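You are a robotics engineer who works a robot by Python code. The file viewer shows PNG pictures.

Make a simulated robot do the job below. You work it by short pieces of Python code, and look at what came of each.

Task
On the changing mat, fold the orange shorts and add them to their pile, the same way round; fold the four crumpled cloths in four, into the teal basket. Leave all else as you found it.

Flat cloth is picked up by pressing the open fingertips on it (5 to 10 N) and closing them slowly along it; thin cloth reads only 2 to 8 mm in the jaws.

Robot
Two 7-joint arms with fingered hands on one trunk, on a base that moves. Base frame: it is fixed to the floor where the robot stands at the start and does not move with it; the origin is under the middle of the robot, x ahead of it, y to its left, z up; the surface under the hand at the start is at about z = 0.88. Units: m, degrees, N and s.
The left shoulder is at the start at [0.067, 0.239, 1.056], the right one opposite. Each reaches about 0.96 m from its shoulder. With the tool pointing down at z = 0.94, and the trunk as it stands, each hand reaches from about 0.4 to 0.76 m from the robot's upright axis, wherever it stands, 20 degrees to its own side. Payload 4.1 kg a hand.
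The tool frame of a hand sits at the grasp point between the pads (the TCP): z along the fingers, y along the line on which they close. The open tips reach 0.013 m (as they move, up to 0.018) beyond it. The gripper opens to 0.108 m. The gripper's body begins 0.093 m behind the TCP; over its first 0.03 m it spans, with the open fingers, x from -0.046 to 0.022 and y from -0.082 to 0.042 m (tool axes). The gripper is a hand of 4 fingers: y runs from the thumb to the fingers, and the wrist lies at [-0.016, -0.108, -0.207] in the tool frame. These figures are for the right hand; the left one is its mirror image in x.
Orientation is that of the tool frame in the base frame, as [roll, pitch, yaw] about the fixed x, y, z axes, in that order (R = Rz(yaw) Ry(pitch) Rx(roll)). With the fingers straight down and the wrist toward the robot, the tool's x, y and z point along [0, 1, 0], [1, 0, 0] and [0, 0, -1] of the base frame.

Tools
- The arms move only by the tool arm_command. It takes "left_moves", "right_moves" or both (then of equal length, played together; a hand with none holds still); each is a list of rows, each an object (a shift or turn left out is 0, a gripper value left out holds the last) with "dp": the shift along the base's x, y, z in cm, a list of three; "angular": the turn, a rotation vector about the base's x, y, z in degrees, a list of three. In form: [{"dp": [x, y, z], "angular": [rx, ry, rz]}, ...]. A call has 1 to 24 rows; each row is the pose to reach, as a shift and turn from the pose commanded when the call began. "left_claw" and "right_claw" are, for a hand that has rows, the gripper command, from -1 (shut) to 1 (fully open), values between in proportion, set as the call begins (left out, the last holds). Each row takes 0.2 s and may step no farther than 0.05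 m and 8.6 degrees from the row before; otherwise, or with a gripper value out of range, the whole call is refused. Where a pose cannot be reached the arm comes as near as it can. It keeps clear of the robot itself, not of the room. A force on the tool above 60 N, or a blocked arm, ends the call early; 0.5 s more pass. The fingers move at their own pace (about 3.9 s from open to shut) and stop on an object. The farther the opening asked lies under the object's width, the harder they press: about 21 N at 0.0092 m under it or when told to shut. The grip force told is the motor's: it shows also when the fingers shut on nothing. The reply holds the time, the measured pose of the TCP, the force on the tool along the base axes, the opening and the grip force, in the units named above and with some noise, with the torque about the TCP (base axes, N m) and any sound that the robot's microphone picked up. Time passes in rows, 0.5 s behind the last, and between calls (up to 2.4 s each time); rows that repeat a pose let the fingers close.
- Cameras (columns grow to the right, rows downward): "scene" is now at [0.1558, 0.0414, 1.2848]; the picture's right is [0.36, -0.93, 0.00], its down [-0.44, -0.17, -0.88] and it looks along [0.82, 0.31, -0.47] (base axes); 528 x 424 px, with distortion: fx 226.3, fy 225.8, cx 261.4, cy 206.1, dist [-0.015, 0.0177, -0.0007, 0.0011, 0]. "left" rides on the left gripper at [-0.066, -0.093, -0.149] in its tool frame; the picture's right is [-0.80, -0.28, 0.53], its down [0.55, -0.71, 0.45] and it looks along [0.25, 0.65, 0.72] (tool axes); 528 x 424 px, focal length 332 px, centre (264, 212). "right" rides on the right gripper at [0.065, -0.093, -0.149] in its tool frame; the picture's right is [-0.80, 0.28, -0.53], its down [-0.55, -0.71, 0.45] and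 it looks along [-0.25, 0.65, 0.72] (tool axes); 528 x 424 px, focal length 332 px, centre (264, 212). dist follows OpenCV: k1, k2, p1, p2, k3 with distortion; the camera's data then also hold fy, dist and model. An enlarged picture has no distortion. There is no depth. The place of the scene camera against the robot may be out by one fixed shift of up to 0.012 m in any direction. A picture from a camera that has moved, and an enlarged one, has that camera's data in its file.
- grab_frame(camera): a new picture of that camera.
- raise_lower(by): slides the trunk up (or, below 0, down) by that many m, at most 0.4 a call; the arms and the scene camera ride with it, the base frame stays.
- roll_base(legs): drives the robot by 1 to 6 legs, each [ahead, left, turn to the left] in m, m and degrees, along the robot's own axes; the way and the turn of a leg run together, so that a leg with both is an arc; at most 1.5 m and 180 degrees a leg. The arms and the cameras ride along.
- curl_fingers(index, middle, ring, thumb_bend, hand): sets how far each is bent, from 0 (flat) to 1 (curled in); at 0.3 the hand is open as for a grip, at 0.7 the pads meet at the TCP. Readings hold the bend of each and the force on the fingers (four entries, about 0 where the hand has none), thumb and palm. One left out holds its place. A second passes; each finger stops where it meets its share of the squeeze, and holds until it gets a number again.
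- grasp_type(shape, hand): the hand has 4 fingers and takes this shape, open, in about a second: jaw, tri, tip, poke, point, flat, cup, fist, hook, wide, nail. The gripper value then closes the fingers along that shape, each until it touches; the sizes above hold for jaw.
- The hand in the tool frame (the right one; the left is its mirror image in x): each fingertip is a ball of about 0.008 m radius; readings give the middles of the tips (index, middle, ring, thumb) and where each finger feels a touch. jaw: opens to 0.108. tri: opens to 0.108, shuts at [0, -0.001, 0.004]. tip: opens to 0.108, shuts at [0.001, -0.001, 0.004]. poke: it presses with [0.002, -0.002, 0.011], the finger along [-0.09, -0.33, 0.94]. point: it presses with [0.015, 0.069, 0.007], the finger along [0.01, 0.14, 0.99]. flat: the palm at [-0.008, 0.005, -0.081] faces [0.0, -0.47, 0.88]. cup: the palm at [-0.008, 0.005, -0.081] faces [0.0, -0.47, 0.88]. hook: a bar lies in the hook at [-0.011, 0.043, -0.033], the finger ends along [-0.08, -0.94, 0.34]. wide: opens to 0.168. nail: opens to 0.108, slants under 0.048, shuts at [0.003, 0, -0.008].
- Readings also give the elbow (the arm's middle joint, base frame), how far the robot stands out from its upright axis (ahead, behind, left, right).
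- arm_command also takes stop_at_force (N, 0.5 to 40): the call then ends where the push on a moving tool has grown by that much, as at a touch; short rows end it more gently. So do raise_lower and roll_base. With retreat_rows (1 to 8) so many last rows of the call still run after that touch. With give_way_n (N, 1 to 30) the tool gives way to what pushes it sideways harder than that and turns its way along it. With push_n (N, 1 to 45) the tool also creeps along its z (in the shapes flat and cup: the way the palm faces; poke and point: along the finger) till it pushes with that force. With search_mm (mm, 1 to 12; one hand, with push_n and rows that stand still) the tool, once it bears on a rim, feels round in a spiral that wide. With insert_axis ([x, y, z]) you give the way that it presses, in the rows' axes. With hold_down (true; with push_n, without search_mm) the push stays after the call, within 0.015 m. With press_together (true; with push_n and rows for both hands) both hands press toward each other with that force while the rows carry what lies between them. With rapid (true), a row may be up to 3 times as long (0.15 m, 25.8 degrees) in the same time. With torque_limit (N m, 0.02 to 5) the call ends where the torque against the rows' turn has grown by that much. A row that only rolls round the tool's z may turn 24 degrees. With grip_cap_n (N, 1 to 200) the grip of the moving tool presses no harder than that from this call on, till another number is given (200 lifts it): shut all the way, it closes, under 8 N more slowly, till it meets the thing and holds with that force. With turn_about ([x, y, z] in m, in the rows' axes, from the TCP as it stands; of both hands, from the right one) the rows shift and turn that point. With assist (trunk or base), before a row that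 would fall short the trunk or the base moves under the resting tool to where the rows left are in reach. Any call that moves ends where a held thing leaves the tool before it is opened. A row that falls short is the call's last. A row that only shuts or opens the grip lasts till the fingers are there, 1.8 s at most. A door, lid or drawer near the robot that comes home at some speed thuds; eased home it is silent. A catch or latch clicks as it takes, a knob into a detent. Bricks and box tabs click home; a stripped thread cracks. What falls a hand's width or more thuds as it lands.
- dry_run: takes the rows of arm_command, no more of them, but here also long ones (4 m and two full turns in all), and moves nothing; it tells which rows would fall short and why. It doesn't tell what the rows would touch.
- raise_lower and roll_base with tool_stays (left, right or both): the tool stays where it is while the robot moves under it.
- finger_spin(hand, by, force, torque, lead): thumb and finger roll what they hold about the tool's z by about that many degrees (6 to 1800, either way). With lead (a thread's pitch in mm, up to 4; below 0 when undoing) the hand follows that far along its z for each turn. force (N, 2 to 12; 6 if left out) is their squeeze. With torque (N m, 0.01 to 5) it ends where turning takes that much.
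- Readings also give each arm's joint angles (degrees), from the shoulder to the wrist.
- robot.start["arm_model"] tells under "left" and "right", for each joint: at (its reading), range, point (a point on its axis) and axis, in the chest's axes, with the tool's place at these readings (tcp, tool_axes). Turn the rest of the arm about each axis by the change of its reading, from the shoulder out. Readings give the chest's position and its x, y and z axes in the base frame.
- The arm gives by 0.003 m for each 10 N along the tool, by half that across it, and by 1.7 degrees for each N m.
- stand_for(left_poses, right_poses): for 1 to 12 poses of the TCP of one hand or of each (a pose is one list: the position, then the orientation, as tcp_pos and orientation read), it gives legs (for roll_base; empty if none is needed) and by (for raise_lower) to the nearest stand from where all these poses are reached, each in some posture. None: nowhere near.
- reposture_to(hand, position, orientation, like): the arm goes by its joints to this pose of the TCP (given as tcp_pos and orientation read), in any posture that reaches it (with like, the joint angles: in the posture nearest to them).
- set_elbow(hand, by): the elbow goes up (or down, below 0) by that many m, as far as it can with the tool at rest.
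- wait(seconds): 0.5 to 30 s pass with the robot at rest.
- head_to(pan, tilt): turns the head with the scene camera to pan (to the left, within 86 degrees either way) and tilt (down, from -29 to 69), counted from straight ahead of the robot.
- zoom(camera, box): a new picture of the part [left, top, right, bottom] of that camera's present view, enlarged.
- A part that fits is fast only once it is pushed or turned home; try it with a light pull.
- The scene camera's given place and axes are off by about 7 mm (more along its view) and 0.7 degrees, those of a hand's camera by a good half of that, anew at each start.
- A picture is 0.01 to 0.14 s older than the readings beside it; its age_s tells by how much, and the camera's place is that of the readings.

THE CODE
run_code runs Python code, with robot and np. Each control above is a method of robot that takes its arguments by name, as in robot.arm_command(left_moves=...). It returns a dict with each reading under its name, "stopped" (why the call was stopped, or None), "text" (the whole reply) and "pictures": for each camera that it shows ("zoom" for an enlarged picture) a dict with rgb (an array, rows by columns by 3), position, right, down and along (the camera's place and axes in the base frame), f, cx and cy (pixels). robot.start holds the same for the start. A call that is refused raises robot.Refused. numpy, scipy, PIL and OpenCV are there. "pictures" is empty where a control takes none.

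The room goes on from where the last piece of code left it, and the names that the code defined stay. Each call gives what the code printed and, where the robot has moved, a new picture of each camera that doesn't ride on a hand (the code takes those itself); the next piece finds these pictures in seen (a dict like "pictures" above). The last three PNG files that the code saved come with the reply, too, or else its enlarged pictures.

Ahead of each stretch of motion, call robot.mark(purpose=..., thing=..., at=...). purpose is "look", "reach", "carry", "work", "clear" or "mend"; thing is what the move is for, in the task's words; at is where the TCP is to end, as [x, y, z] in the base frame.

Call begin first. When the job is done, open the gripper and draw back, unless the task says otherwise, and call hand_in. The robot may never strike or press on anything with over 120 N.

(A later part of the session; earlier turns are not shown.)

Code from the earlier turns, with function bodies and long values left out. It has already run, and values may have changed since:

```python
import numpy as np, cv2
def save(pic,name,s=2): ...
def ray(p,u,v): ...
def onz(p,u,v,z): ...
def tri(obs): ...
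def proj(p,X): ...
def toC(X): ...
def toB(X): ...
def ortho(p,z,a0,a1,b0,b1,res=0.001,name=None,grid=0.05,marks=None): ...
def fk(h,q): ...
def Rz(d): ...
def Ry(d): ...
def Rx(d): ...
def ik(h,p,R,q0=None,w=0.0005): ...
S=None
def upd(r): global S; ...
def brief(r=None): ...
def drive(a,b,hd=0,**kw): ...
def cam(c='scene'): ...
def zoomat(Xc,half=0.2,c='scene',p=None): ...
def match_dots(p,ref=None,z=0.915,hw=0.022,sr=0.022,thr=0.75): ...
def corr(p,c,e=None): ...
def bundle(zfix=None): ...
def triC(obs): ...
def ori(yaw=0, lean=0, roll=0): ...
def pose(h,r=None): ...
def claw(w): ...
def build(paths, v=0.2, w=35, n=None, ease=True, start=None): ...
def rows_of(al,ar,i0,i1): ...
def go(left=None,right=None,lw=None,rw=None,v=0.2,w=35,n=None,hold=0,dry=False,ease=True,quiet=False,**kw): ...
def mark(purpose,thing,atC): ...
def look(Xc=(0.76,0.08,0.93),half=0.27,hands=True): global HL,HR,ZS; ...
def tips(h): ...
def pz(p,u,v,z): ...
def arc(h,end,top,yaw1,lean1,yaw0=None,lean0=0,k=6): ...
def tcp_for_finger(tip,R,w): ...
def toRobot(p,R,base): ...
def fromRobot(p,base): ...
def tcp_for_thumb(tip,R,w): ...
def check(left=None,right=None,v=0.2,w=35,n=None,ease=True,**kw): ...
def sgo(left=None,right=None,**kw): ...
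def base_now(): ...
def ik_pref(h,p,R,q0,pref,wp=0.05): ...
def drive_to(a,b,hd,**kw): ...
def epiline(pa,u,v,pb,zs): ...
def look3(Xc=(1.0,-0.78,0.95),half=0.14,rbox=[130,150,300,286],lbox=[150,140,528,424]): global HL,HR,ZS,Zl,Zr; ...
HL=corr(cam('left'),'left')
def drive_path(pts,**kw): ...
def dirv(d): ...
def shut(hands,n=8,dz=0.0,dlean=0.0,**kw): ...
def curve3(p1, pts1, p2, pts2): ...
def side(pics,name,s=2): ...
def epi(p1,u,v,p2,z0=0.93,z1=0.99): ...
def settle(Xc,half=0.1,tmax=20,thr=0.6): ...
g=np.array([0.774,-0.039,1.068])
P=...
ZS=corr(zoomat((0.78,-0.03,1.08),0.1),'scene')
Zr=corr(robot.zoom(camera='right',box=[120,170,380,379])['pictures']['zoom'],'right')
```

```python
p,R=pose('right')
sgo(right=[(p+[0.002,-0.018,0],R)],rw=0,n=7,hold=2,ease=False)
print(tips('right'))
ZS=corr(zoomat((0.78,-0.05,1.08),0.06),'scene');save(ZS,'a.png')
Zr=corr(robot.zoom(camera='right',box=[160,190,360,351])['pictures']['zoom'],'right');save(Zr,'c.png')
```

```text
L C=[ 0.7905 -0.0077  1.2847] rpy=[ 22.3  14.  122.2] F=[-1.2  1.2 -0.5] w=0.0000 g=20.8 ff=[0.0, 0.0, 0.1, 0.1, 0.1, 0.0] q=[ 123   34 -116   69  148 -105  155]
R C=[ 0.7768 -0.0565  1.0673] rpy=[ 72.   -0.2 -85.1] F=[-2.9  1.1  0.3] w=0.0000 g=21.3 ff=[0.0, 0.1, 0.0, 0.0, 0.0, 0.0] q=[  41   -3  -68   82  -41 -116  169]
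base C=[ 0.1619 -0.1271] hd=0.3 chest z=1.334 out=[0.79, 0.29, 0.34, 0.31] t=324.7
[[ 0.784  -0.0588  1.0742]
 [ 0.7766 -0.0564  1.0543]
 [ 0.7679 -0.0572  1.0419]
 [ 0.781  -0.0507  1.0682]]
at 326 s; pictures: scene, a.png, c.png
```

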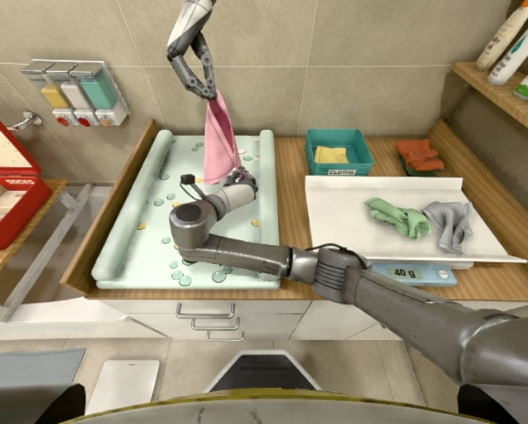

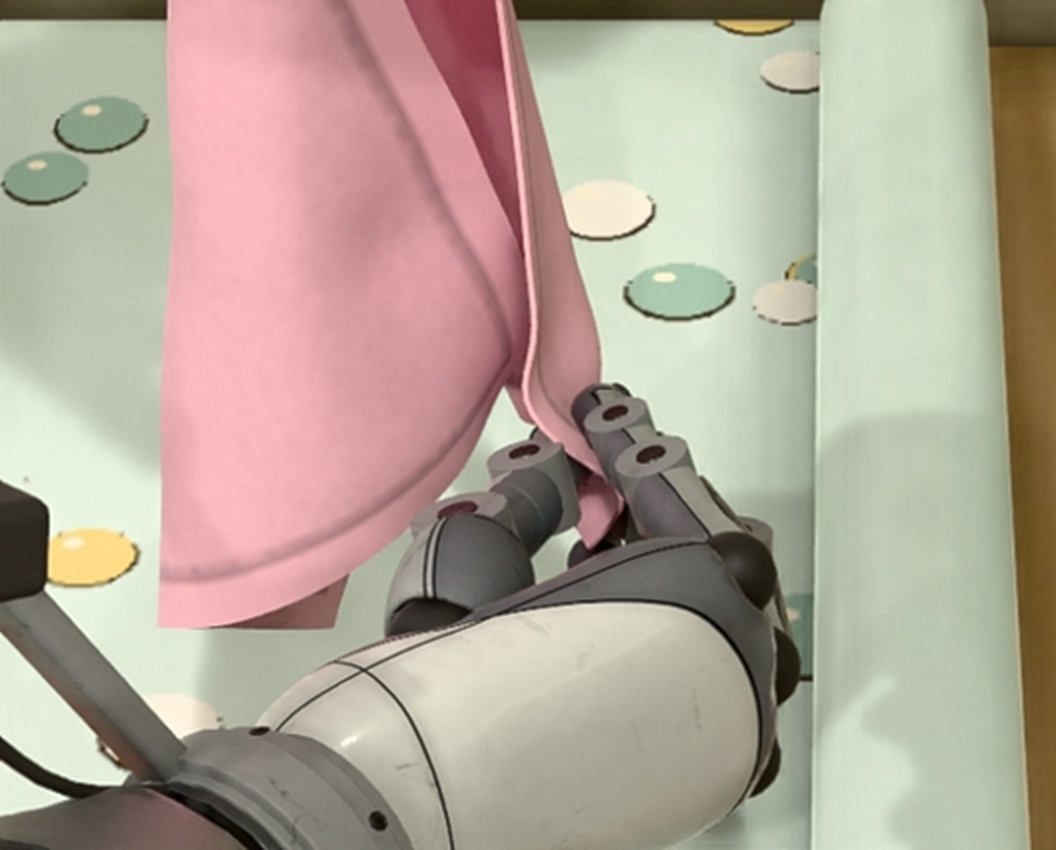

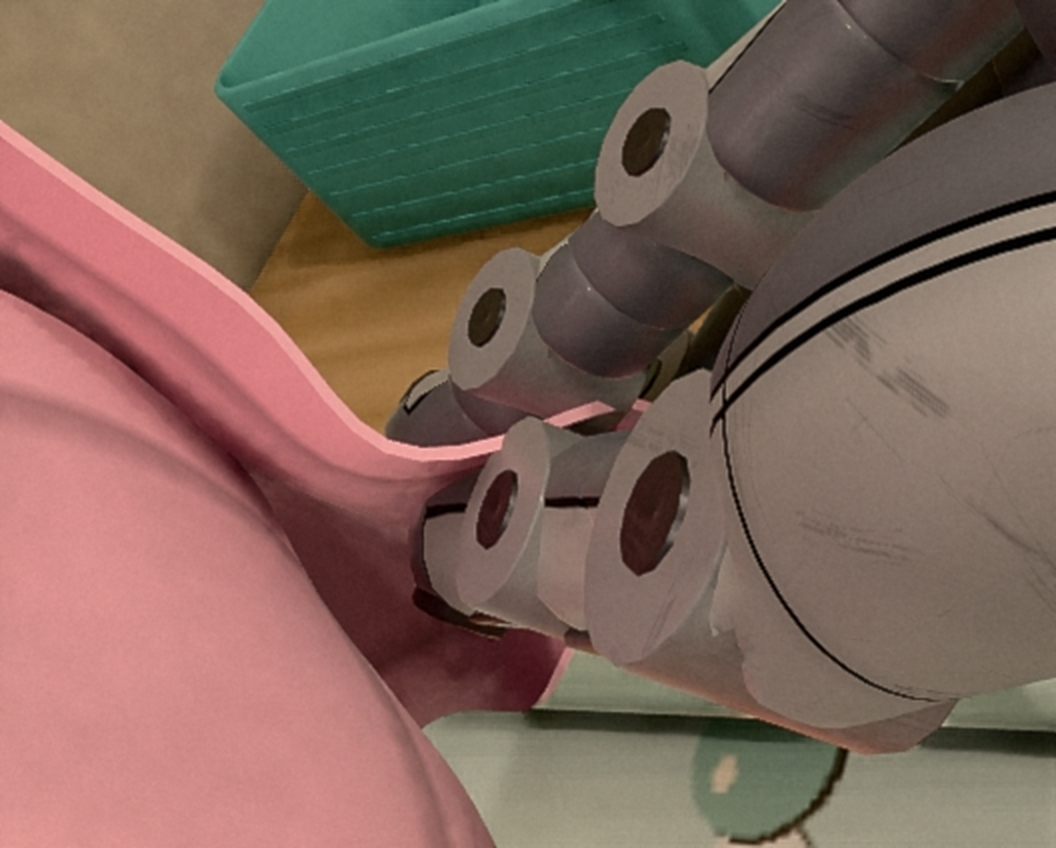

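```python
eL=np.array([0.70,0.186,1.185]);eR=np.array([0.70,-0.03,1.185])
L=[((0.765,0.075,1.255),ori(60,0,12)),(eL,ori(-8,20,0))]
Rr_=[((0.755,-0.062,1.095),ori(-42,8,45)),(eR,ori(10,20,10))]
mark('work','pink cloth',eR)
sgo(L,Rr_,w=32)
print(toC(S['left_elbow']),toC(S['right_elbow']))
look((0.72,0.07,1.07),0.2)
```

```text
L C=[0.6995 0.1849 1.1848] rpy=[ -0.2 -19.8  -8.1] F=[-1.3  1.3 -0.7] w=0.0000 g=3.5 ff=[0.0, 0.0, 0.0, 0.0, 0.0, 0.0] q=[ 114   98 -142  143    2  -42  106]
R C=[ 0.6995 -0.0289  1.1854] rpy=[  9.9 -19.7  10.1] F=[-1.1  0.7  0.3] w=0.0000 g=21.3 ff=[0.0, 0.1, 0.0, 0.1, 0.1, 0.1] q=[  62   21  -64  130   13 -104   86]
base C=[ 0.1619 -0.1271] hd=0.3 chest z=1.334 out=[0.58, 0.29, 0.67, 0.36] t=331.6
[0.3293 0.4614 1.483 ] [ 0.5957 -0.4068  1.182 ]
at 333 s; pictures: scene, a.png, b.png, c.png
```

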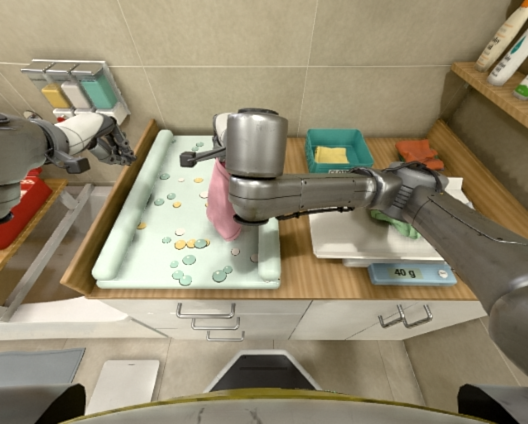

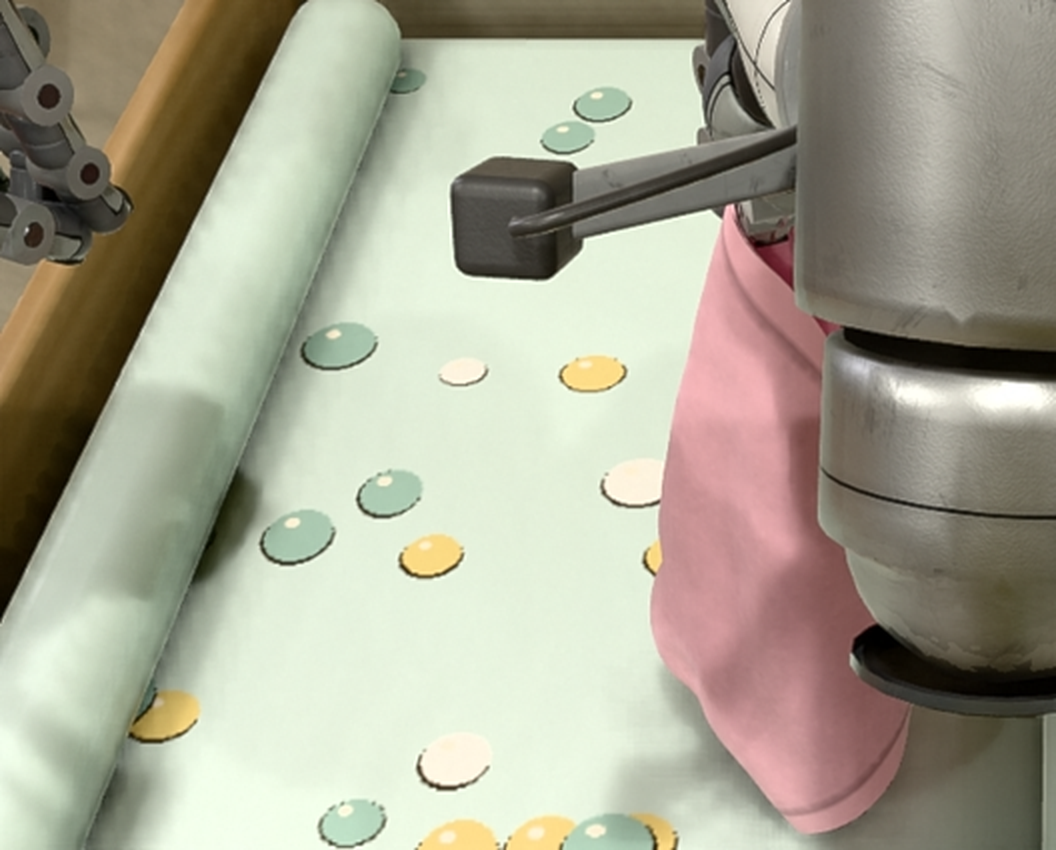

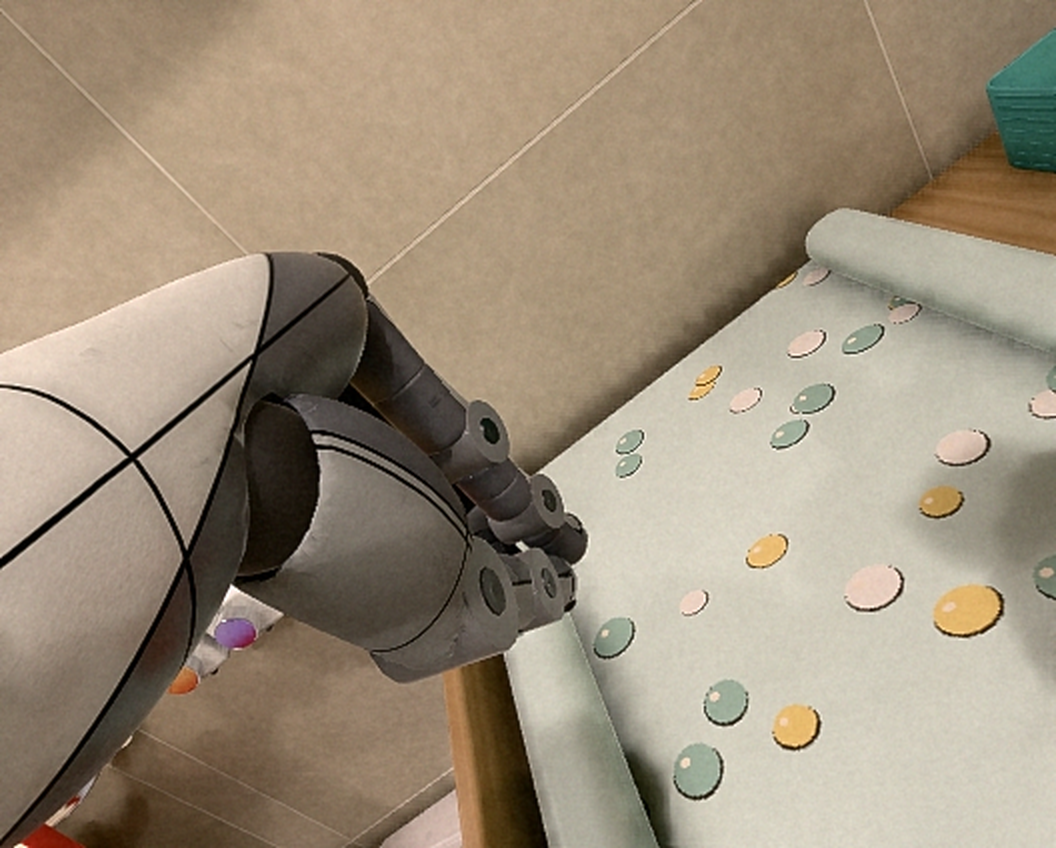

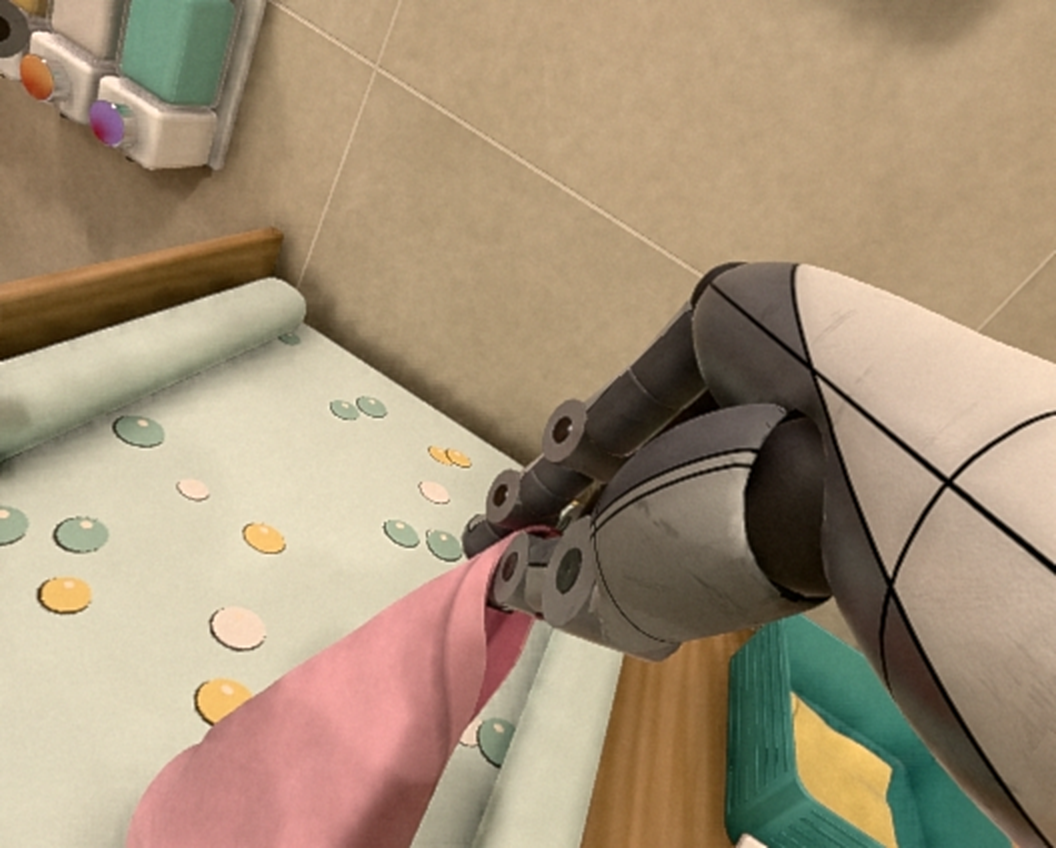

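```python
pr,Rr=pose('right')
for yaw in [130,160,185]:
    for lean,roll in [(-10,0),(-20,10),(0,-15)]:
        T=np.array([0.72,0.0,1.25])
        P=[((0.71,-0.015,1.235),ori(yaw/2,(20+lean)/2,roll/2)),(T,ori(yaw,lean,roll))]
        print(yaw,lean,roll,check(right=P))
```

```text
130 -10 0 True
130 -20 10 True
130 0 -15 True
160 -10 0 True
160 -20 10 True
160 0 -15 True
185 -10 0 True
185 -20 10 True
185 0 -15 True
at 336 s; pictures: scene
```

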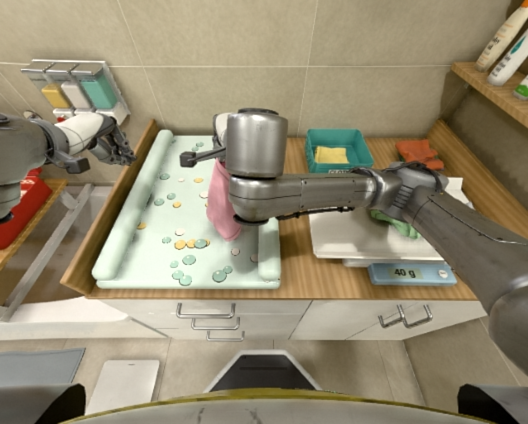

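```python
pl,Rl=pose('left')
T=np.array([0.74,0.0,1.245]);eL=np.array([0.69,0.15,1.07])
Rr_=[((0.71,-0.02,1.26),ori(55,10,6)),((0.73,-0.005,1.262),ori(115,-3,2)),(T,ori(160,-10,0))]
L=[((0.70,0.186,1.15),ori(3,14,-18)),((0.695,0.17,1.10),ori(20,6,-45)),(eL,ori(35,0,-66))]
mark('mend','pink cloth',eL)
sgo(L,Rr_,lw=0.025,w=30)
print(toC(S['left_elbow']),toC(S['right_elbow']))
look((0.74,0.02,1.08),0.17)
```

```text
L C=[0.6907 0.1498 1.0702] rpy=[-65.8  -0.2  35. ] F=[-1.4  1.4  0.2] w=0.0261 g=0.1 ff=[0.0, 0.0, 0.0, 0.0, 0.0, 0.1] q=[  0  74 -41 127 -34 -33 171]
R C=[ 0.74   -0.0008  1.2447] rpy=[  0.4   9.9 159.8] F=[-1.7 -1.5  0.7] w=0.0000 g=20.6 ff=[0.1, 0.0, 0.0, 0.0, 0.0, 0.1] q=[  96   15  -56   68  117 -104  -79]
base C=[ 0.1619 -0.1271] hd=0.3 chest z=1.333 out=[0.71, 0.29, 0.68, 0.31] t=344.1
[0.254 0.477 1.21 ] [ 0.6294 -0.2977  1.401 ]
at 344 s; pictures: scene, a.png, b.png, c.png
```

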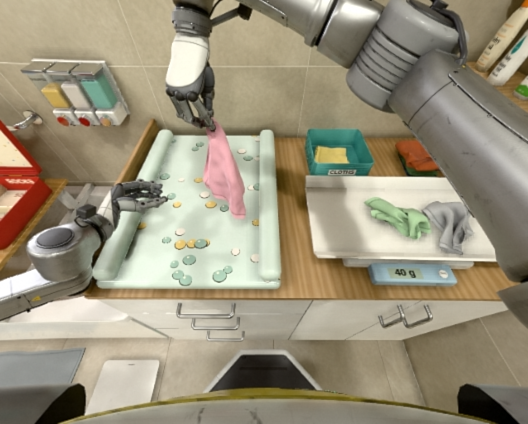

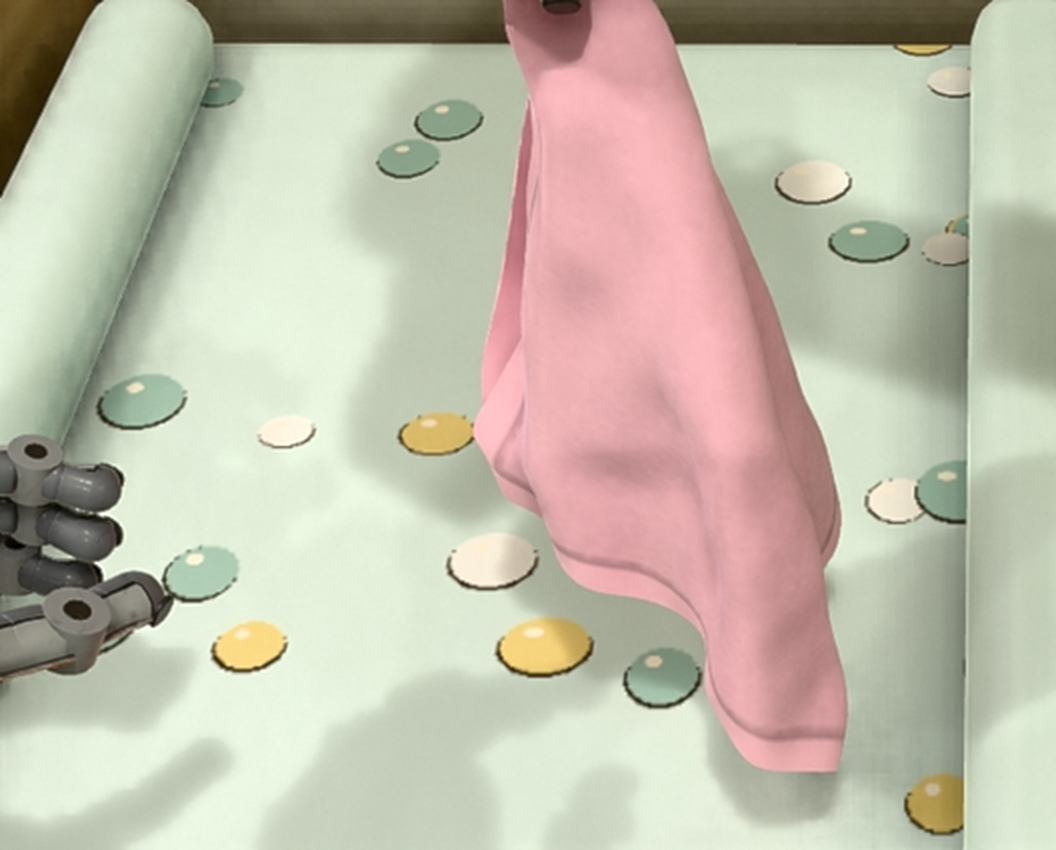

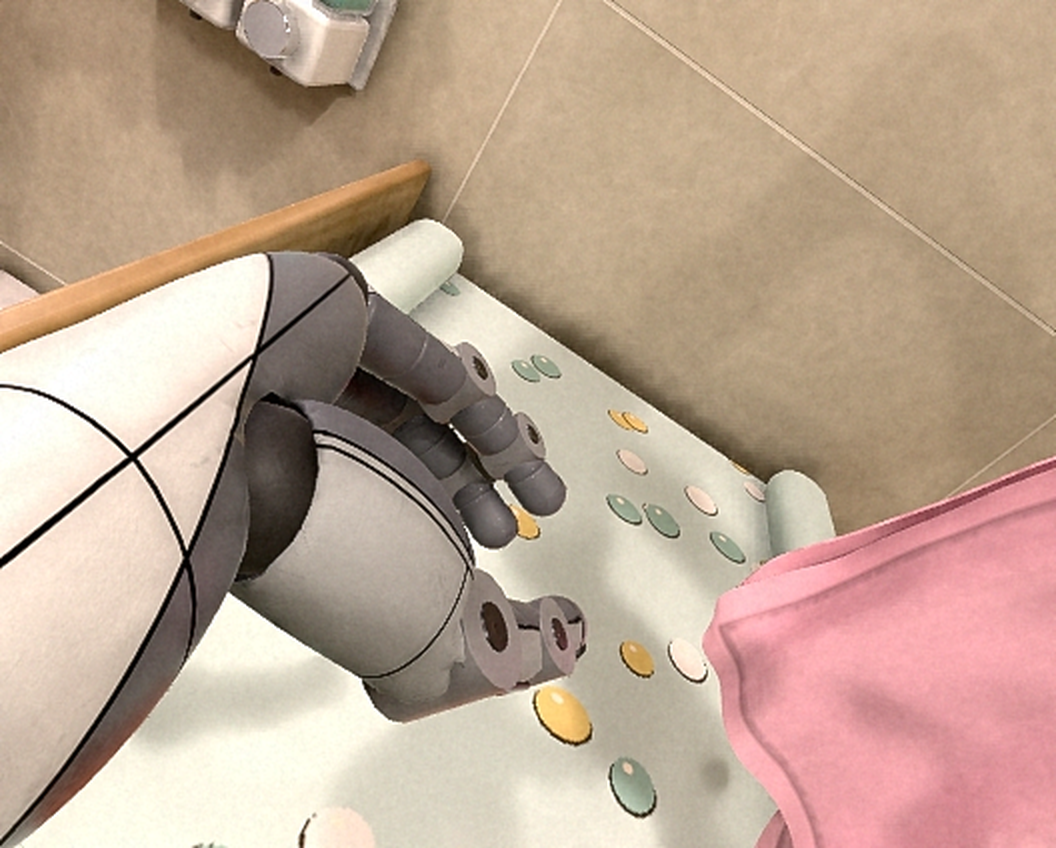

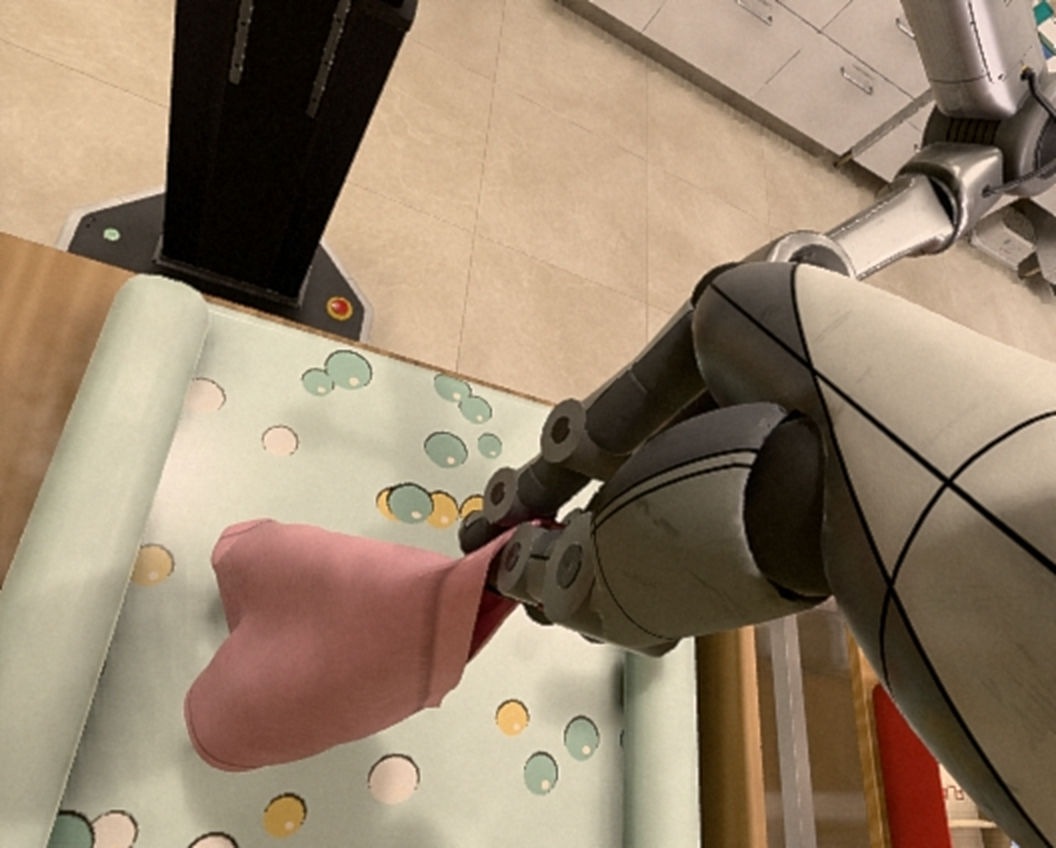

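```python
Z2=corr(zoomat((0.76,0.035,1.05),0.05),'scene');save(Z2,'a.png')
Zl=corr(robot.zoom(camera='left',box=[320,230,490,366])['pictures']['zoom'],'left');save(Zl,'b.png')
Zr=corr(robot.zoom(camera='right',box=[80,240,300,417])['pictures']['zoom'],'right');save(Zr,'c.png')
print(triC([(ZS,475,432),(HL,704,640)]))
```

```text
(array([0.7662, 0.0555, 1.0323]), array([0.0101, 0.0101]))
at 344 s; pictures: a.png, b.png, c.png
```

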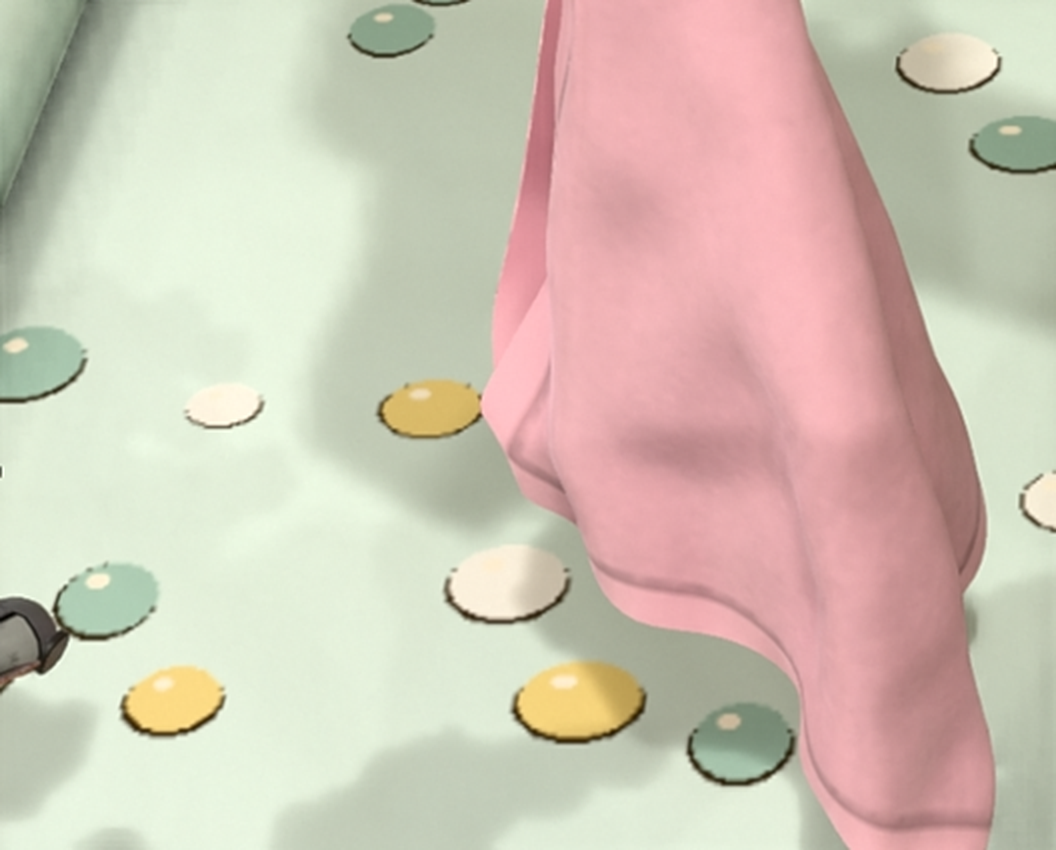

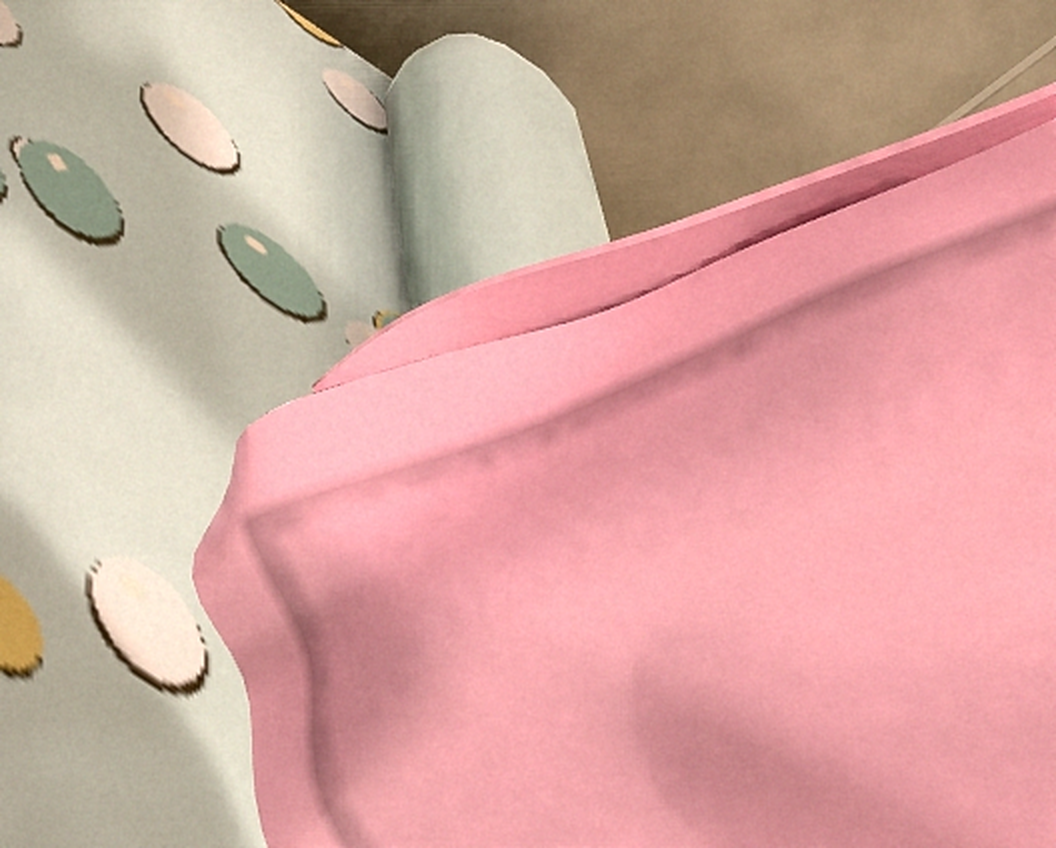

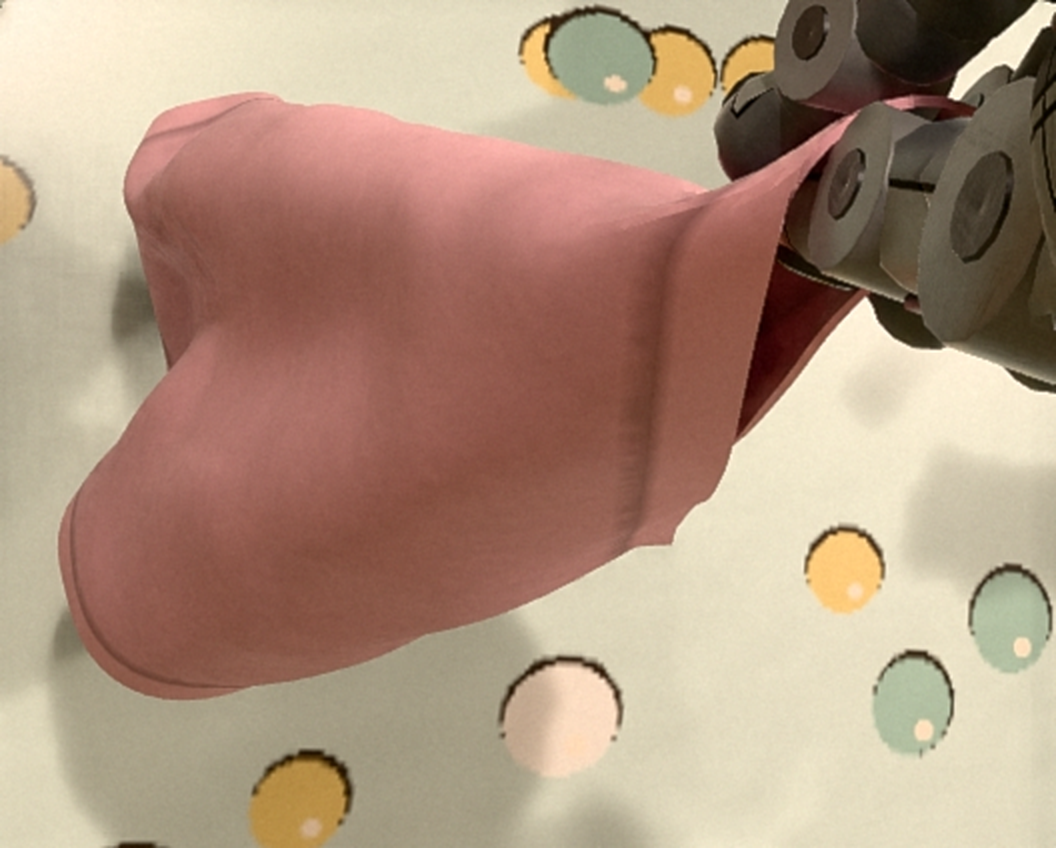

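```python
T=np.array([0.745,0.005,1.255])
mark('mend','pink cloth',T)
sgo(right=[(T,ori(172,0,-45))],w=22)
print(toC(S['right_elbow']))
look((0.74,0.02,1.08),0.17)
```

```text
L C=[0.6908 0.15   1.0702] rpy=[-65.8  -0.2  35. ] F=[-1.9  1.5 -0.1] w=0.0261 g=0.0 ff=[0.0, 0.1, 0.0, 0.0, 0.1, 0.0] q=[  0  74 -41 127 -35 -33 172]
R C=[0.7448 0.0052 1.2551] rpy=[-45.2   0.3 172.3] F=[-2.9 -0.9  2.5] w=0.0000 g=20.7 ff=[0.0, 0.0, 0.0, 0.0, 0.1, 0.0] q=[  76   23  -38   83  120  -89 -110]
base C=[ 0.1619 -0.1271] hd=0.3 chest z=1.334 out=[0.73, 0.29, 0.68, 0.35] t=347.4
[ 0.6308 -0.3987  1.294 ]
at 348 s; pictures: scene, a.png, b.png, c.png
```

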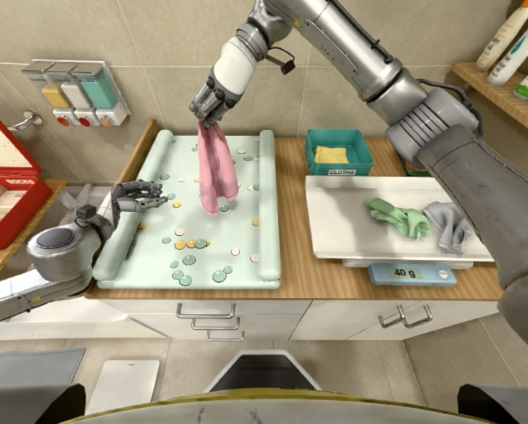

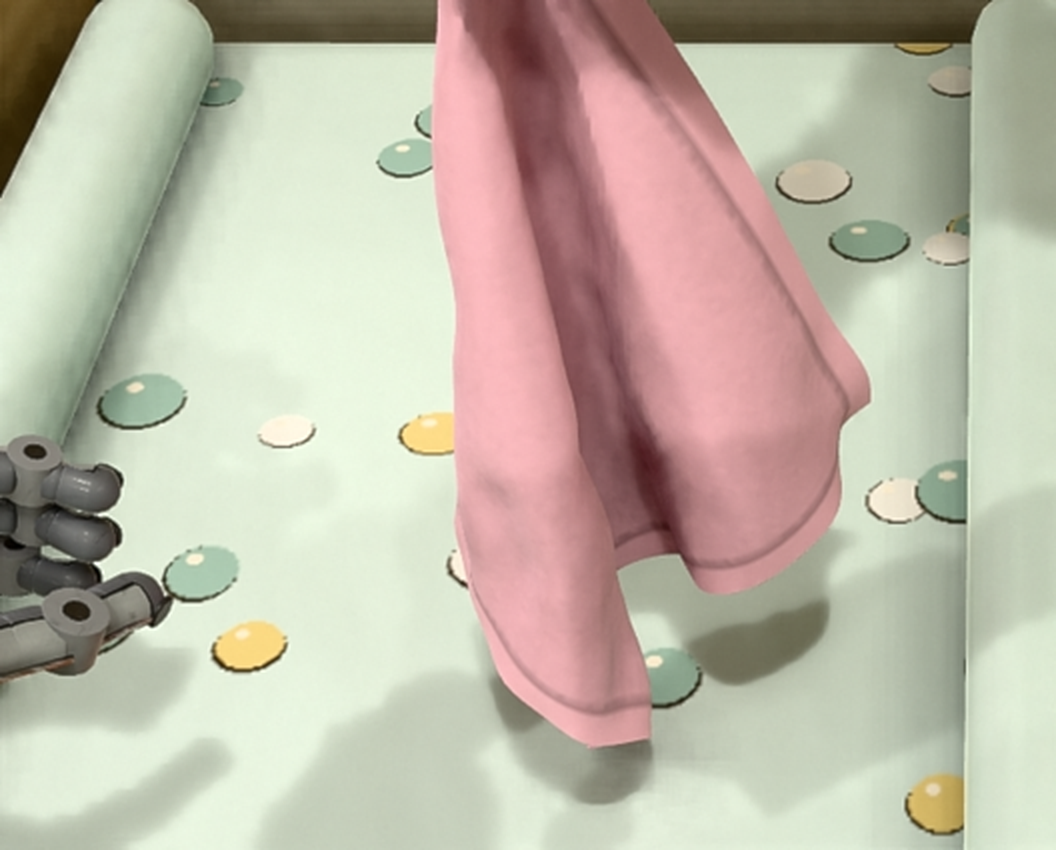

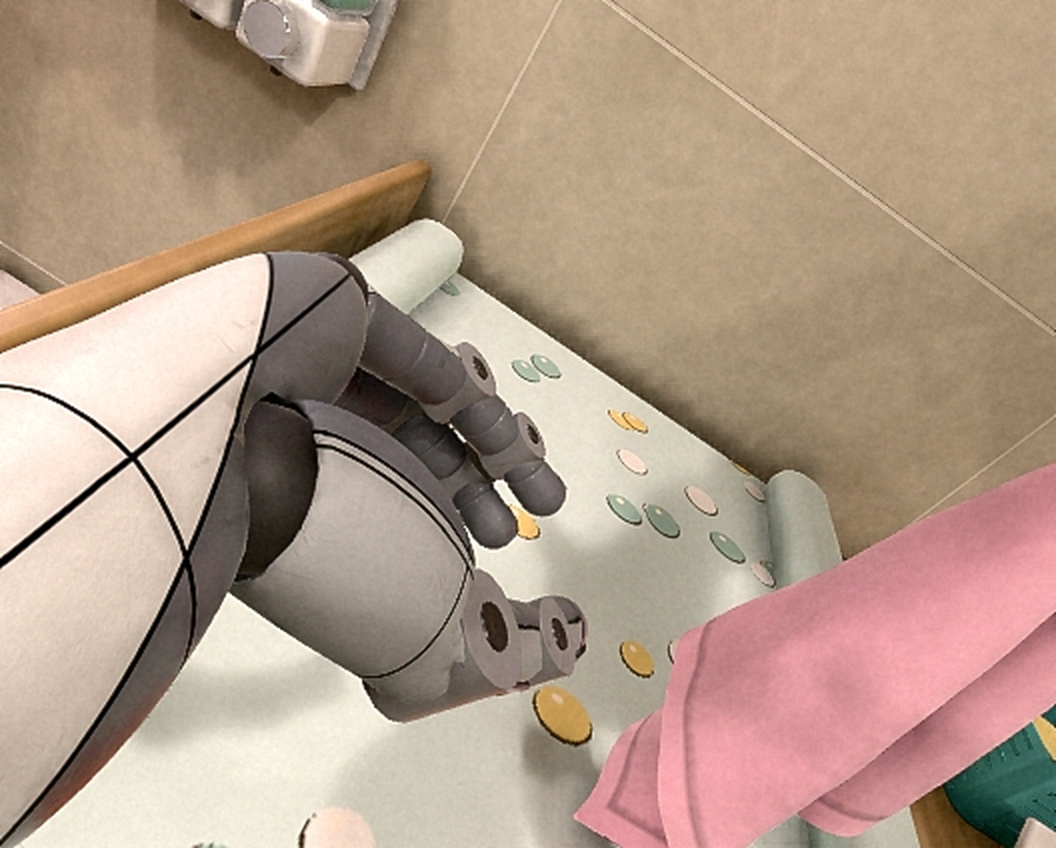

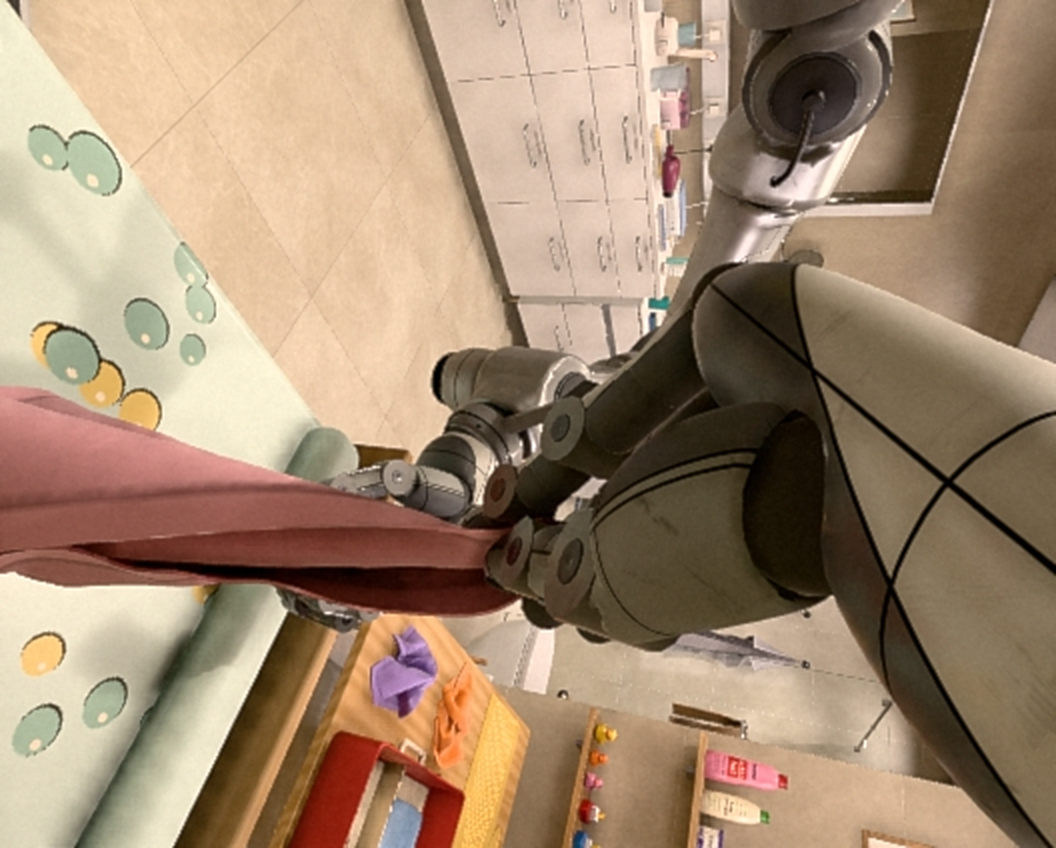

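```python
print(pz(ZS,870,400,1.035),pz(ZS,841,430,1.032),pz(ZS,838,510,1.025),pz(ZS,790,570,1.015),pz(ZS,700,592,1.0))
print('bottom',[pz(HL,573,818,z) for z in (0.92,0.935,0.95)])
for yaw in [20,0,-20]:
    T=np.array([0.78,-0.04,1.258])
    P=[((0.755,-0.01,1.262),ori(120,0,-45)),((0.77,-0.03,1.262),ori(65,0,-45)),(T,ori(yaw,0,-45))]
    print(yaw,check(right=P))
```

```text
[ 0.7938 -0.0757  1.035 ] [ 0.7822 -0.0661  1.032 ] [ 0.7513 -0.0662  1.025 ] [ 0.7332 -0.0504  1.015 ] [ 0.736  -0.0182  1.    ]
bottom [array([0.7285, 0.0447, 0.92  ]), array([0.7186, 0.0525, 0.935 ]), array([0.7088, 0.0604, 0.95  ])]
20 True
0 True
DRY 29 rows: right hand would fall short: row 22, 23, 24 (row 22: joint 3, 6 at its end (1 is at the shoulder); short by 0.002 m and 150.0 degrees; another posture of the arm reaches the last pose; with assist the robot looks for a place from which the rows are in reach)
-20 False
at 351 s; pictures: scene
```

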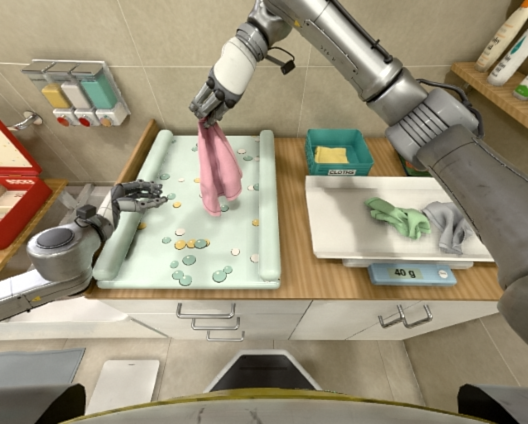

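```python
T=np.array([0.785,-0.035,1.243])
P=[((0.755,-0.005,1.262),ori(120,0,-45)),((0.77,-0.025,1.262),ori(62,0,-45)),((0.783,-0.034,1.258),ori(8,0,-45)),(T,ori(0,0,-45))]
mark('mend','pink cloth',T)
sgo(right=P,w=33)
print(toC(S['right_elbow']))
look((0.74,0.02,1.06),0.15)
```

```text
L C=[0.6907 0.1498 1.0702] rpy=[-65.8  -0.2  35. ] F=[-1.8  1.1 -0.2] w=0.0261 g=0.1 ff=[0.1, 0.1, 0.0, 0.0, 0.1, 0.0] q=[  0  74 -41 127 -34 -33 171]
R C=[ 0.7847 -0.0353  1.2436] rpy=[-45.4  -0.3  -0.2] F=[-0.9  0.9  1.5] w=0.0000 g=21.0 ff=[0.1, 0.1, 0.0, 0.0, 0.0, 0.0] q=[ 107    9  -87   84   66 -116   74]
base C=[ 0.1619 -0.1271] hd=0.3 chest z=1.334 out=[0.67, 0.29, 0.68, 0.31] t=357.9
[ 0.609  -0.2387  1.44  ]
at 359 s; pictures: scene, a.png, b.png, c.png
```

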